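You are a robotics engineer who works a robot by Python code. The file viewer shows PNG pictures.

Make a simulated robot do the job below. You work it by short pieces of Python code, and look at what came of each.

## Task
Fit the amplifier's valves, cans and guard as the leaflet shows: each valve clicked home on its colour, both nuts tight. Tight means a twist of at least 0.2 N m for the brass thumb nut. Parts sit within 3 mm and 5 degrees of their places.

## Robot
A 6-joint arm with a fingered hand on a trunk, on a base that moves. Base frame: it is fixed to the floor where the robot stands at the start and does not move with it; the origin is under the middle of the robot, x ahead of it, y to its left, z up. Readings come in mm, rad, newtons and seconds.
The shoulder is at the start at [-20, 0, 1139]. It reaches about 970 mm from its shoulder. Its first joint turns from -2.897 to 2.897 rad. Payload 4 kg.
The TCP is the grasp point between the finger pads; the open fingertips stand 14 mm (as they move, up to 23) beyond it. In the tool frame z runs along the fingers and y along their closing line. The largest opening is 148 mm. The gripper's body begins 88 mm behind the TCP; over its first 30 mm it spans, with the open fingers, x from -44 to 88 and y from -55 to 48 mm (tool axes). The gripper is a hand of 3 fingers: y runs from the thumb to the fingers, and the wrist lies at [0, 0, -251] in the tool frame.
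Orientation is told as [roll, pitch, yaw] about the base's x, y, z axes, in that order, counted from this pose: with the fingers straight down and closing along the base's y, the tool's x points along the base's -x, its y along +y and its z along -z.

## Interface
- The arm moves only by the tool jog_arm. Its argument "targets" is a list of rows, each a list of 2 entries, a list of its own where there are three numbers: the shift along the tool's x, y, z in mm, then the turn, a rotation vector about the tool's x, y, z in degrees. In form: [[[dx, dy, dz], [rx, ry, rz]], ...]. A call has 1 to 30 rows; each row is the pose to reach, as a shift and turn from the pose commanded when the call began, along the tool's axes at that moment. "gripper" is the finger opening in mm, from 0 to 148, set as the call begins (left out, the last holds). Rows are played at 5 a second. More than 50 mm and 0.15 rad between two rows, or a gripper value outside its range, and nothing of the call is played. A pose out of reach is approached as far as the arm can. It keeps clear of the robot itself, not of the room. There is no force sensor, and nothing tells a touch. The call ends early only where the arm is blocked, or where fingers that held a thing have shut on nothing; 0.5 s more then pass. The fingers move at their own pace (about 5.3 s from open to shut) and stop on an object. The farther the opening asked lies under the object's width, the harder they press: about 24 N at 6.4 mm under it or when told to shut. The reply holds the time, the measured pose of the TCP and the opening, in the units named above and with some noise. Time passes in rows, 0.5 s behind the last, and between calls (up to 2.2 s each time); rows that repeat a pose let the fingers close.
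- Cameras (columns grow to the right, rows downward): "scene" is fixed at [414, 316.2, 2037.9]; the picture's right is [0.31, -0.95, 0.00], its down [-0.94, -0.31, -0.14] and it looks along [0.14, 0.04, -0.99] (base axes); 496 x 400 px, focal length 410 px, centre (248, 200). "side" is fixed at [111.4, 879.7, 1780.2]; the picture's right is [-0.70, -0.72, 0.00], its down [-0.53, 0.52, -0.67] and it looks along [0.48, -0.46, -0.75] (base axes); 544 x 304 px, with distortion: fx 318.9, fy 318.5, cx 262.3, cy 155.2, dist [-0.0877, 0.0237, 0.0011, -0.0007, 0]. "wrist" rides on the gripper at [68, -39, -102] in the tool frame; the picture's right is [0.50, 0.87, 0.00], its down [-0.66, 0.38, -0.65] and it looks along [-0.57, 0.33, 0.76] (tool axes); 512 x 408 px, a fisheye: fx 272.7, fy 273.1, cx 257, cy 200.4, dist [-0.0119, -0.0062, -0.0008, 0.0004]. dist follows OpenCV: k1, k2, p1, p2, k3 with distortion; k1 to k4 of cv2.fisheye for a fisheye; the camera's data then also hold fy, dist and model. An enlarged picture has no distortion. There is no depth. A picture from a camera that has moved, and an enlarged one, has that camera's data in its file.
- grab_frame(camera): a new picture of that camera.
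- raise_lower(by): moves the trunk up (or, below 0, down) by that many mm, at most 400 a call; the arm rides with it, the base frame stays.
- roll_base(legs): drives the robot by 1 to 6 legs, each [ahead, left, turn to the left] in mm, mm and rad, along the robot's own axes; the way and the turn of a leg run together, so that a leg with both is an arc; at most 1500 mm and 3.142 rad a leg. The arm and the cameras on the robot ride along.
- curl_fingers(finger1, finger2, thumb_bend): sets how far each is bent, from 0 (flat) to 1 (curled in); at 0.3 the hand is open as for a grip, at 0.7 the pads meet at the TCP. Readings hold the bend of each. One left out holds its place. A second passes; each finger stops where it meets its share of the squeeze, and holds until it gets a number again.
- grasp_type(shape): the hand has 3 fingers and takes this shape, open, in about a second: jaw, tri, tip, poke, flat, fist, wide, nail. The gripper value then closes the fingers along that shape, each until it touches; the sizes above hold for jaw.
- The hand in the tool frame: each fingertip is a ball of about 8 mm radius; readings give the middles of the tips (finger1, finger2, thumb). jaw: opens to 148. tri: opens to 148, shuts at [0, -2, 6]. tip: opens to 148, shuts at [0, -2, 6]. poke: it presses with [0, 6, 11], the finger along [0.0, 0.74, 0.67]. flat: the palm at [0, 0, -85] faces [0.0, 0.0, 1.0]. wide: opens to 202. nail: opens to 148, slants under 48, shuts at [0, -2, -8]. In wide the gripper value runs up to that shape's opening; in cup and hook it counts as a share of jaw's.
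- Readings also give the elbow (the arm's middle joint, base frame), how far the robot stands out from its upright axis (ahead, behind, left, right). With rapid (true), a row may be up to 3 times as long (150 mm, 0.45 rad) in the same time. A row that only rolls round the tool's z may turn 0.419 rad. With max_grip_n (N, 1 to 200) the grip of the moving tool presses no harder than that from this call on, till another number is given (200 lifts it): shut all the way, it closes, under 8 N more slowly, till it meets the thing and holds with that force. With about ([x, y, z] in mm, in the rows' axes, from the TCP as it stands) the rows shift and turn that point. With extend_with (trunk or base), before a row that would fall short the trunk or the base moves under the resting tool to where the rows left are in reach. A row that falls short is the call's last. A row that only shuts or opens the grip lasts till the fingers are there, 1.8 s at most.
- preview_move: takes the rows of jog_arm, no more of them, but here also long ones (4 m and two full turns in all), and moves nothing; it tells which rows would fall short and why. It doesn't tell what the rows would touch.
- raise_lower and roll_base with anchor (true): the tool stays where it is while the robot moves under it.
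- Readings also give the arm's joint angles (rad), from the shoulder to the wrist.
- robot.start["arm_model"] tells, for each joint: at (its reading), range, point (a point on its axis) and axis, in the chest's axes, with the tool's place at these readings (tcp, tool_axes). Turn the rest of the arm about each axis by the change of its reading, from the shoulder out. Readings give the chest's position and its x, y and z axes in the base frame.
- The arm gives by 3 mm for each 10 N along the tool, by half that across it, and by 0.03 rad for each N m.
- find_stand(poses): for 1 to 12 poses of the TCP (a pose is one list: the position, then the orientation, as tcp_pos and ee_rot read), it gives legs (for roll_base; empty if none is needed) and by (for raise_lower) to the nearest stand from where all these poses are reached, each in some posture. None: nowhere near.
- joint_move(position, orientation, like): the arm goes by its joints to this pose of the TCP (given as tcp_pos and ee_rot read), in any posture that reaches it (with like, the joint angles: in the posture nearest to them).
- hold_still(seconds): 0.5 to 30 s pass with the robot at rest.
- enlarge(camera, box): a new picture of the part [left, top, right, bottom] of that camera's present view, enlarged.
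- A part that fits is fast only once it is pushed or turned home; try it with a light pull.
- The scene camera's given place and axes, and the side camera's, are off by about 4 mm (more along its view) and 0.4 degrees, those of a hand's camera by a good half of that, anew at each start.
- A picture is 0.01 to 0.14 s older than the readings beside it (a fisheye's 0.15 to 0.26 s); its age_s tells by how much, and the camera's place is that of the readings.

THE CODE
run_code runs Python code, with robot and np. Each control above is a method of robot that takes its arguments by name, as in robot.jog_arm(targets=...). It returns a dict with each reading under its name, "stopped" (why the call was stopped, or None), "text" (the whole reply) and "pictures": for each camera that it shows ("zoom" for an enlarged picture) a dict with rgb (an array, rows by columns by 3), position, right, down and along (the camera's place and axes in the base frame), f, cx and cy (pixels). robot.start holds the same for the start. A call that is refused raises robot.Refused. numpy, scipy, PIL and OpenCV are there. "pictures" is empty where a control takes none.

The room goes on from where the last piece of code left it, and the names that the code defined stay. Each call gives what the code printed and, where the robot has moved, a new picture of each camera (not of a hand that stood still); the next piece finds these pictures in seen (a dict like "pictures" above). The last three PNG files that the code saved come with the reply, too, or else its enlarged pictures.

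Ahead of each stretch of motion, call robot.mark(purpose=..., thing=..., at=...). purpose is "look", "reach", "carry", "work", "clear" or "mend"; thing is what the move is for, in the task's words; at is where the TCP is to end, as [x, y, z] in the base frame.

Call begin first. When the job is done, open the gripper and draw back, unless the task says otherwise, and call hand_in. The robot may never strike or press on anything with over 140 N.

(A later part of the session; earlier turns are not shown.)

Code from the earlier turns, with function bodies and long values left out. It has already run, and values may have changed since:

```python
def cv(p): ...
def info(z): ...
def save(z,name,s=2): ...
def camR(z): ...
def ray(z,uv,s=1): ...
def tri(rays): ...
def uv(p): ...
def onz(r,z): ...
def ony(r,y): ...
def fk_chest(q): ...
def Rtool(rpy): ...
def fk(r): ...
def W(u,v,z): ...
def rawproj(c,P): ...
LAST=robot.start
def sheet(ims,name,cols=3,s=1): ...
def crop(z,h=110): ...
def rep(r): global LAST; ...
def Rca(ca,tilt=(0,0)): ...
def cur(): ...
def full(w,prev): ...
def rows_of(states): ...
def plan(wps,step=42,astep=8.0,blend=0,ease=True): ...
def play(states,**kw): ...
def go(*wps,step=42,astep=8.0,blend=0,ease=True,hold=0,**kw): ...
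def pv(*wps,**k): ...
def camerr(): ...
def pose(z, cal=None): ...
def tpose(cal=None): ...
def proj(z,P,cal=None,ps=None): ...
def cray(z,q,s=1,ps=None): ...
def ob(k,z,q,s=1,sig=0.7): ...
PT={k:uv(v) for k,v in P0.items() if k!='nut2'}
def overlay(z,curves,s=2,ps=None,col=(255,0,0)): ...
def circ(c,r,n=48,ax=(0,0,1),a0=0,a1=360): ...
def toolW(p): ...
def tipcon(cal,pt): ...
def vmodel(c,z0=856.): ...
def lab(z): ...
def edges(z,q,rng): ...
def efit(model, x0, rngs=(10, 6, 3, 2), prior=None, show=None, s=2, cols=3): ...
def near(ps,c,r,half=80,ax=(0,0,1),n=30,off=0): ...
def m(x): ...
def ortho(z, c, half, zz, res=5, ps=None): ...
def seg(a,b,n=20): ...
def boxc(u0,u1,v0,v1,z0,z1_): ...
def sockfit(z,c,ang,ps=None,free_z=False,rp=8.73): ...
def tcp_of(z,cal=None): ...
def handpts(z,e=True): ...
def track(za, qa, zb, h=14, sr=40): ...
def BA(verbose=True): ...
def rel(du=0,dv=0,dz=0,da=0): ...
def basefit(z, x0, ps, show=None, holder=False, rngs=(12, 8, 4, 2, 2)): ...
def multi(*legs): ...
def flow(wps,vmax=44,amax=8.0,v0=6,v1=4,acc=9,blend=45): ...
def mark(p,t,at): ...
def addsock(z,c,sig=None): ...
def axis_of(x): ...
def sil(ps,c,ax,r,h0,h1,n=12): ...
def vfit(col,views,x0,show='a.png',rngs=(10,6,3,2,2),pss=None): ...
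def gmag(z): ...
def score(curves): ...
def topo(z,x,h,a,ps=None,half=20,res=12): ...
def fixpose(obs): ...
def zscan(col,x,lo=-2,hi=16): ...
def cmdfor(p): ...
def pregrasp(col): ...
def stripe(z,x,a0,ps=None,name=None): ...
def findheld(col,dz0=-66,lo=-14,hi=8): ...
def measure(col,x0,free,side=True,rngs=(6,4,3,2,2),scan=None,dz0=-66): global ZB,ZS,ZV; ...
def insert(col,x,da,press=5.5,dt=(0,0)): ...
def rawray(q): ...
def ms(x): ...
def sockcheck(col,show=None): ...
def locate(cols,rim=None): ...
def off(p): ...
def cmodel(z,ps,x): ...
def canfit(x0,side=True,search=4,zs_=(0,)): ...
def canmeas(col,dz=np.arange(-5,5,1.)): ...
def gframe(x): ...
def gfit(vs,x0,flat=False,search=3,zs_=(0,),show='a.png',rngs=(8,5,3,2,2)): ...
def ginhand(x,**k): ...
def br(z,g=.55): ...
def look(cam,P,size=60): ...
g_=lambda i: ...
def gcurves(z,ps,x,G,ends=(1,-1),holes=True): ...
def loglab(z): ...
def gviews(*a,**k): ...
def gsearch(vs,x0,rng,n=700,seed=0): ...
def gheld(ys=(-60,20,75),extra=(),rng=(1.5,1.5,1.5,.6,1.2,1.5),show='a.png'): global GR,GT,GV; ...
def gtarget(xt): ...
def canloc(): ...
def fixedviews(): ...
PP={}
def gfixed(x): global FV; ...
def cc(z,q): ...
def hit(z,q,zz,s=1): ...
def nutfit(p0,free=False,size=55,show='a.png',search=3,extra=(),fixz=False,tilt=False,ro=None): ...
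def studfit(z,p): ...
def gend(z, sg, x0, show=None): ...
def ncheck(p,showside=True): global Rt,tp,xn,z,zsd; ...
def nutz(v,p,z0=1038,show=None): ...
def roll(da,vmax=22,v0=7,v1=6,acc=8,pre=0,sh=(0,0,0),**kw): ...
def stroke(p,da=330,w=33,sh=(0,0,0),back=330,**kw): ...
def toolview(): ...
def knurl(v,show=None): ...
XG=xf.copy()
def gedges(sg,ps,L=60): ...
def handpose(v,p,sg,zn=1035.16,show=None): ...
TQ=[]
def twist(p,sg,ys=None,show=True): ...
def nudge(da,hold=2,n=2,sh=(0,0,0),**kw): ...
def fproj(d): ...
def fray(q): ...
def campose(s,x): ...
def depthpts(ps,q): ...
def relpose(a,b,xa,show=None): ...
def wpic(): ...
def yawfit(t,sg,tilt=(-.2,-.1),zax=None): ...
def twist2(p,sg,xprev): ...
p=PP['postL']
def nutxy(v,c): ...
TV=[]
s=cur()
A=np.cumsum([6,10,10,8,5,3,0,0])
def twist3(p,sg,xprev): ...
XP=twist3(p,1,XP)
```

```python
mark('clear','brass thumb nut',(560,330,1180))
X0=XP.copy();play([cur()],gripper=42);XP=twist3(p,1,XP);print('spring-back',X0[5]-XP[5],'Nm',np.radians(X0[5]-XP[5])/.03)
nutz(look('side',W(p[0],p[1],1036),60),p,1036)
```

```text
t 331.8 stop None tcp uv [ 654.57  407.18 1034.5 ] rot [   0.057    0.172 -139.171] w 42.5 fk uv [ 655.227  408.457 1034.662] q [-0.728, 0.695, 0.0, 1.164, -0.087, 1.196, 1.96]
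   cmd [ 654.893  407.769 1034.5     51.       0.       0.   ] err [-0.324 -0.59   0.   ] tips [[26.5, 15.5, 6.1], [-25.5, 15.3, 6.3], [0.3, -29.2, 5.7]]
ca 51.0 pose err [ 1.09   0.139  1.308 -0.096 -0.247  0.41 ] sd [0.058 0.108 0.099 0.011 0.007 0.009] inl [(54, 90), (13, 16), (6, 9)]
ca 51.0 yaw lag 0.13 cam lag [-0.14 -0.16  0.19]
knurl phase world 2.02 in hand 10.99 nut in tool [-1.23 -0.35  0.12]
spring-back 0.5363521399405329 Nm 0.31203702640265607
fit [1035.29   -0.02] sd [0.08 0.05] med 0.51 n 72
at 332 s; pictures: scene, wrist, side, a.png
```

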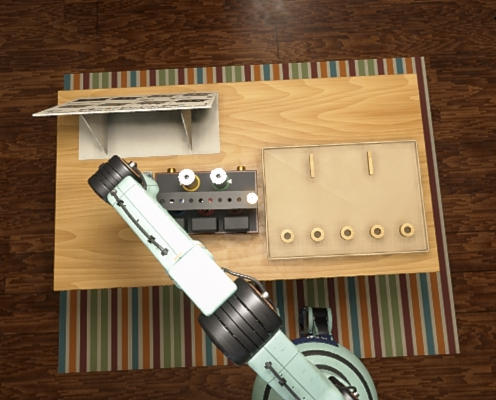

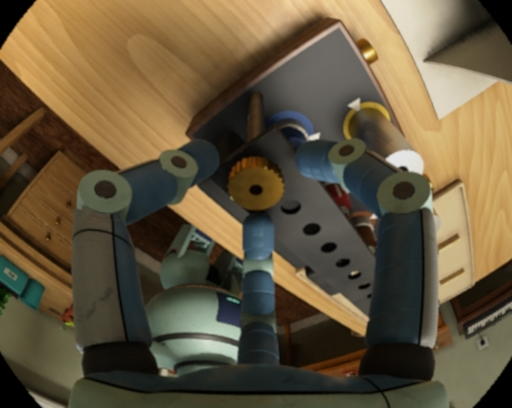

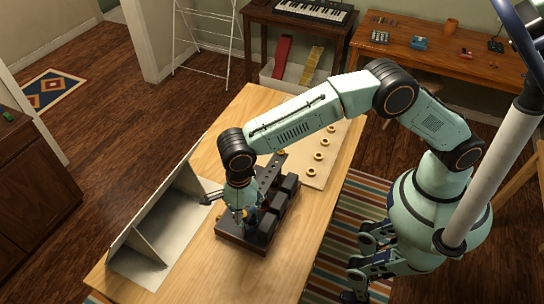

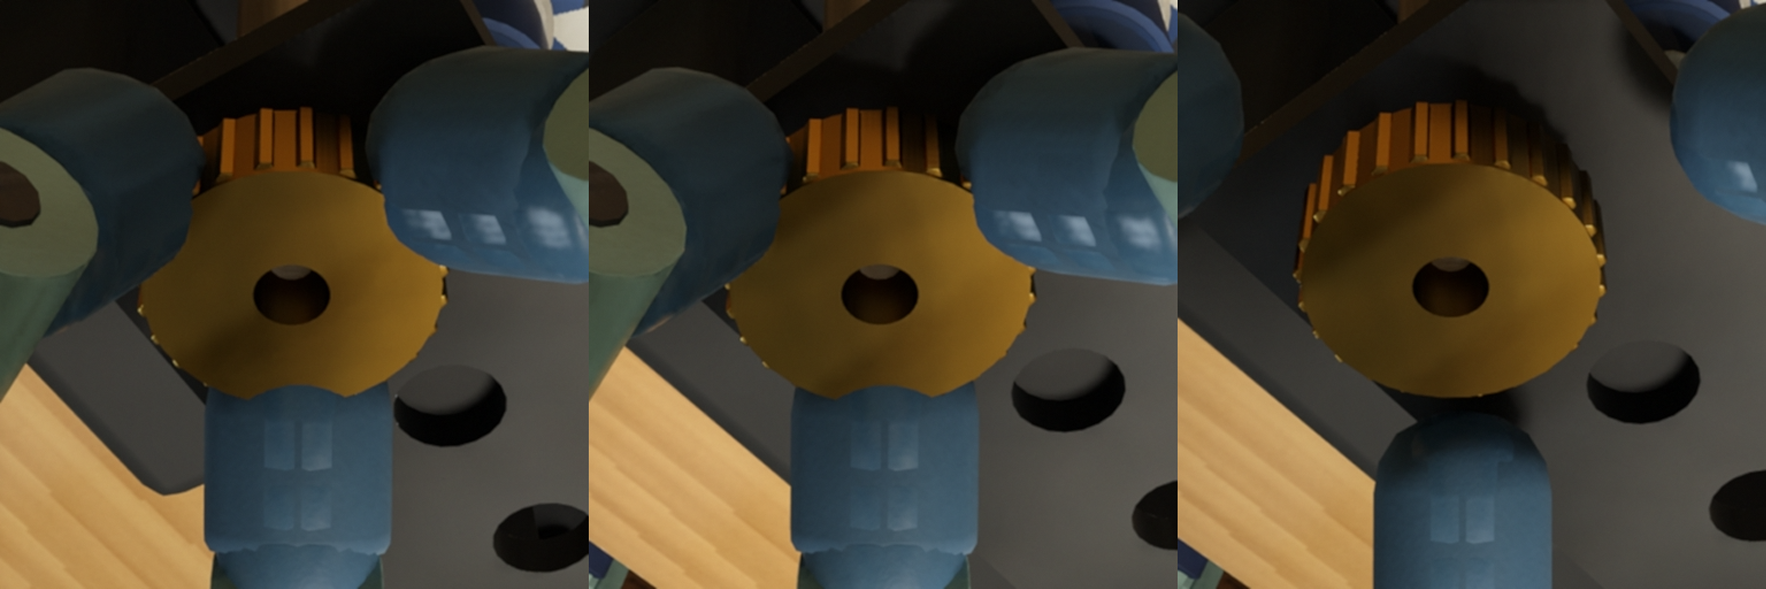

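```python
s=cur();mark('clear','amplifier',(500,400,1150))
st=flow([(s[0],s[1],1085,s[3]),(500,400,1150,s[3])],blend=25)
print(robot.preview_move(targets=rows_of(st))['text'])
play(st,gripper=90)
a=look('scene',W(670,280,980),330);b=look('side',W(670,280,960),330)
sheet([a,b],'a.png',2,1.6)
for k in('postL','postR'):
    q=PP[k];print(k);nutz(look('side',W(q[0],q[1],1036),60),q,1036);print(nutxy(look('scene',W(q[0],q[1],1036),60),np.r_[q[:2],1035.2])-q[:2])
sheet([look('side',W(*(PT['s_'+c]+[0,0,40])),130) for c in('blue','red','brown','yellow','green')],'b.png',3,1.1)
```

```text
every row is in reach
fingertips at the last pose, as now bent (base frame): [[365.0, 551.0, 1144.0], [326.0, 517.0, 1144.0], [317.0, 567.0, 1144.0]]
t 334.3 stop None tcp uv [ 500.239  399.77  1148.7  ] rot [   0.057    0.172 -139.057] w 90.1 fk uv [ 499.449  400.575 1149.388] q [-0.946, 0.304, 0.0, 1.517, -0.103, 1.255, 2.178]
   cmd [ 500.  400. 1150.   51.    0.    0.] err [ 0.239 -0.23  -1.3  ] tips [[46.3, 27.1, 5.4], [-45.7, 25.6, 6.1], [0.2, -52.5, 6.3]]
postL
fit [1035.21   -0.03] sd [0.06 0.03] med 0.03 n 99
fit [654.44 408.31] sd [0.04 0.03] med 0.48 n 100
[ 0.097 -0.012]
postR
fit [1035.15   -0.13] sd [0.06 0.04] med 0.01 n 99
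fit [654.39 152.52] sd [0.04 0.04] med 0.51 n 100
[0.121 0.132]
at 334 s; pictures: scene, wrist, side, a.png, b.png
```

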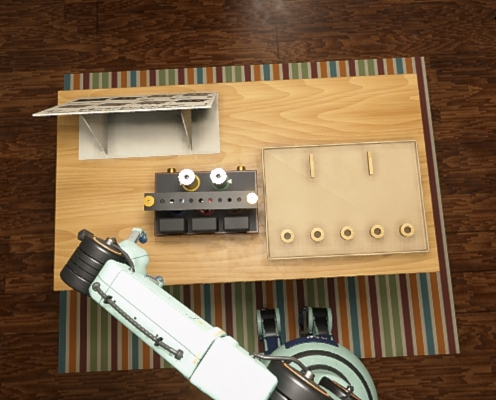

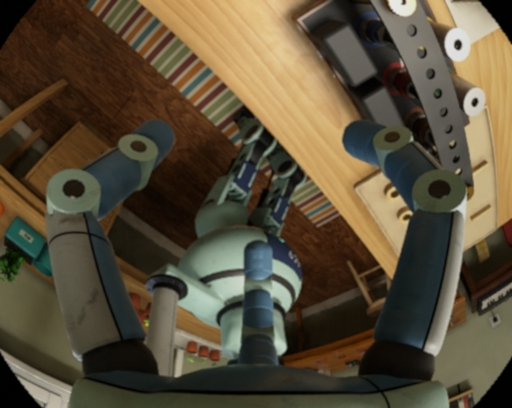

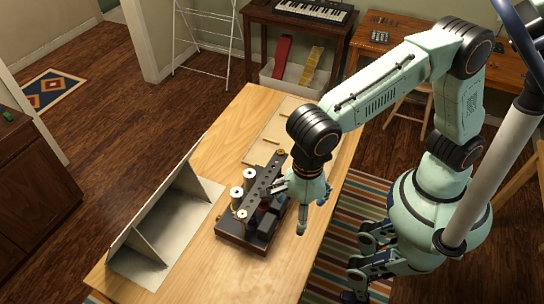

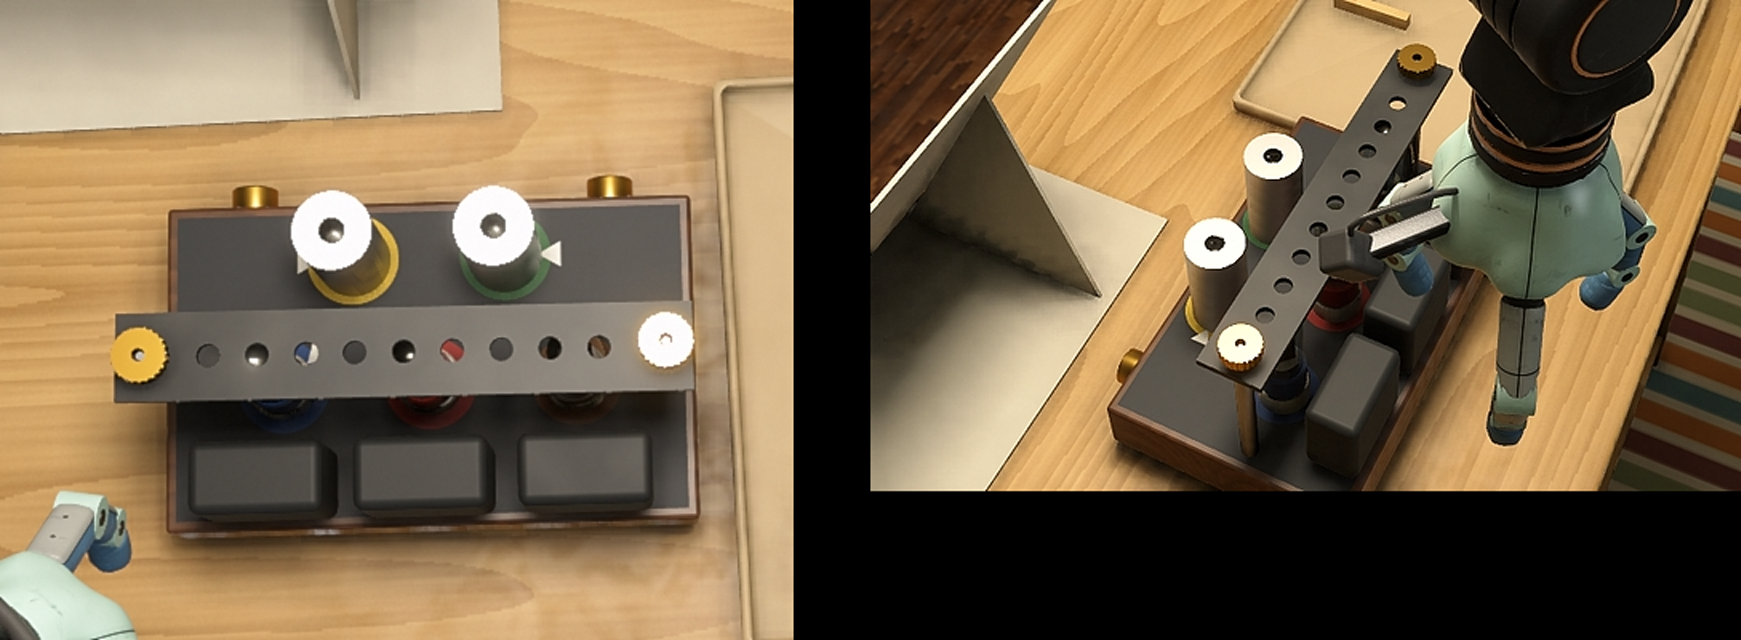

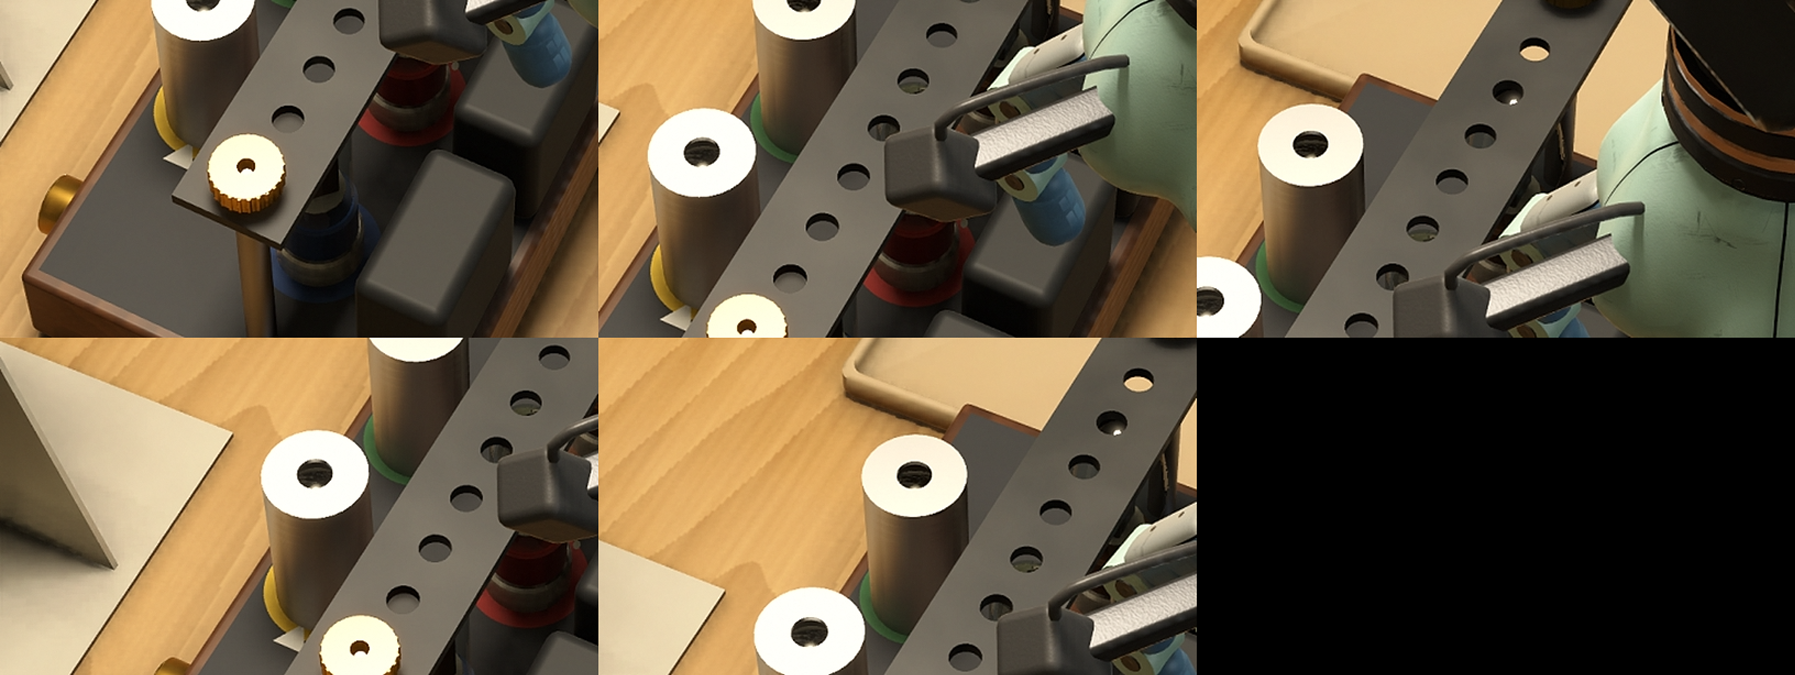

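```python
for c in('yellow','green'):
    q=PT['s_'+c];vs=[look(k,W(q[0],q[1],984),70) for k in('scene','side')]
    mm=lambda x:[(v,circ(x[:3],x[3],60),pose(v)) for v in vs]
    b=max((score(mm(np.r_[q[0]+a,q[1]+b,984,r])),a,b,r) for a in np.arange(-2,2.1,.5) for b in np.arange(-2,2.1,.5) for r in np.arange(18,22,.5))
    f=efit(mm,np.r_[q[0]+b[1],q[1]+b[2],984,b[3]],rngs=(4,3,2));print(c,'can top off the socket axis',f[:2]-q[:2])
xf=gfixed(XG)
```

```text
fit [724.   321.95 984.11  20.57] sd [0.04 0.03 0.08 0.02] med 0.04 n 120
yellow can top off the socket axis [-0.329 -0.481]
fit [723.88 238.85 984.48  20.56] sd [0.04 0.04 0.09 0.02] med 0.05 n 120
green can top off the socket axis [-0.474  0.421]
fit [ 654.38  281.17 1021.23   -0.38   -0.05   -0.57] sd [0.02 0.02 0.06 0.01 0.03 0.13] med 0.5 n 699
postL hole bottom - stud top [  0.93   0.85 -13.92]
postR hole bottom - stud top [ -0.69   0.79 -13.95]
at 334 s; pictures: a.png
```

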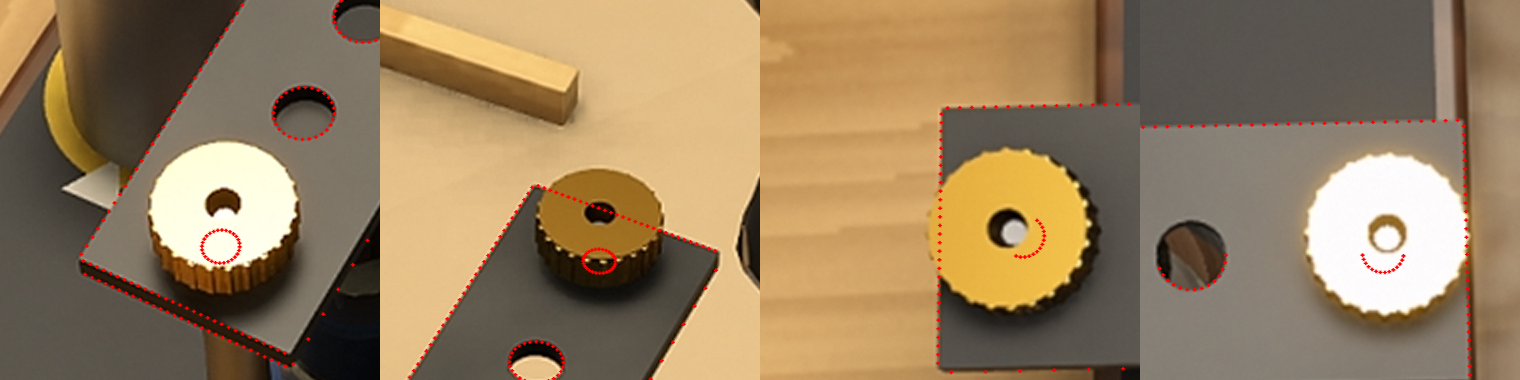

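Request:
hand_in()

```text
Handed in.
```

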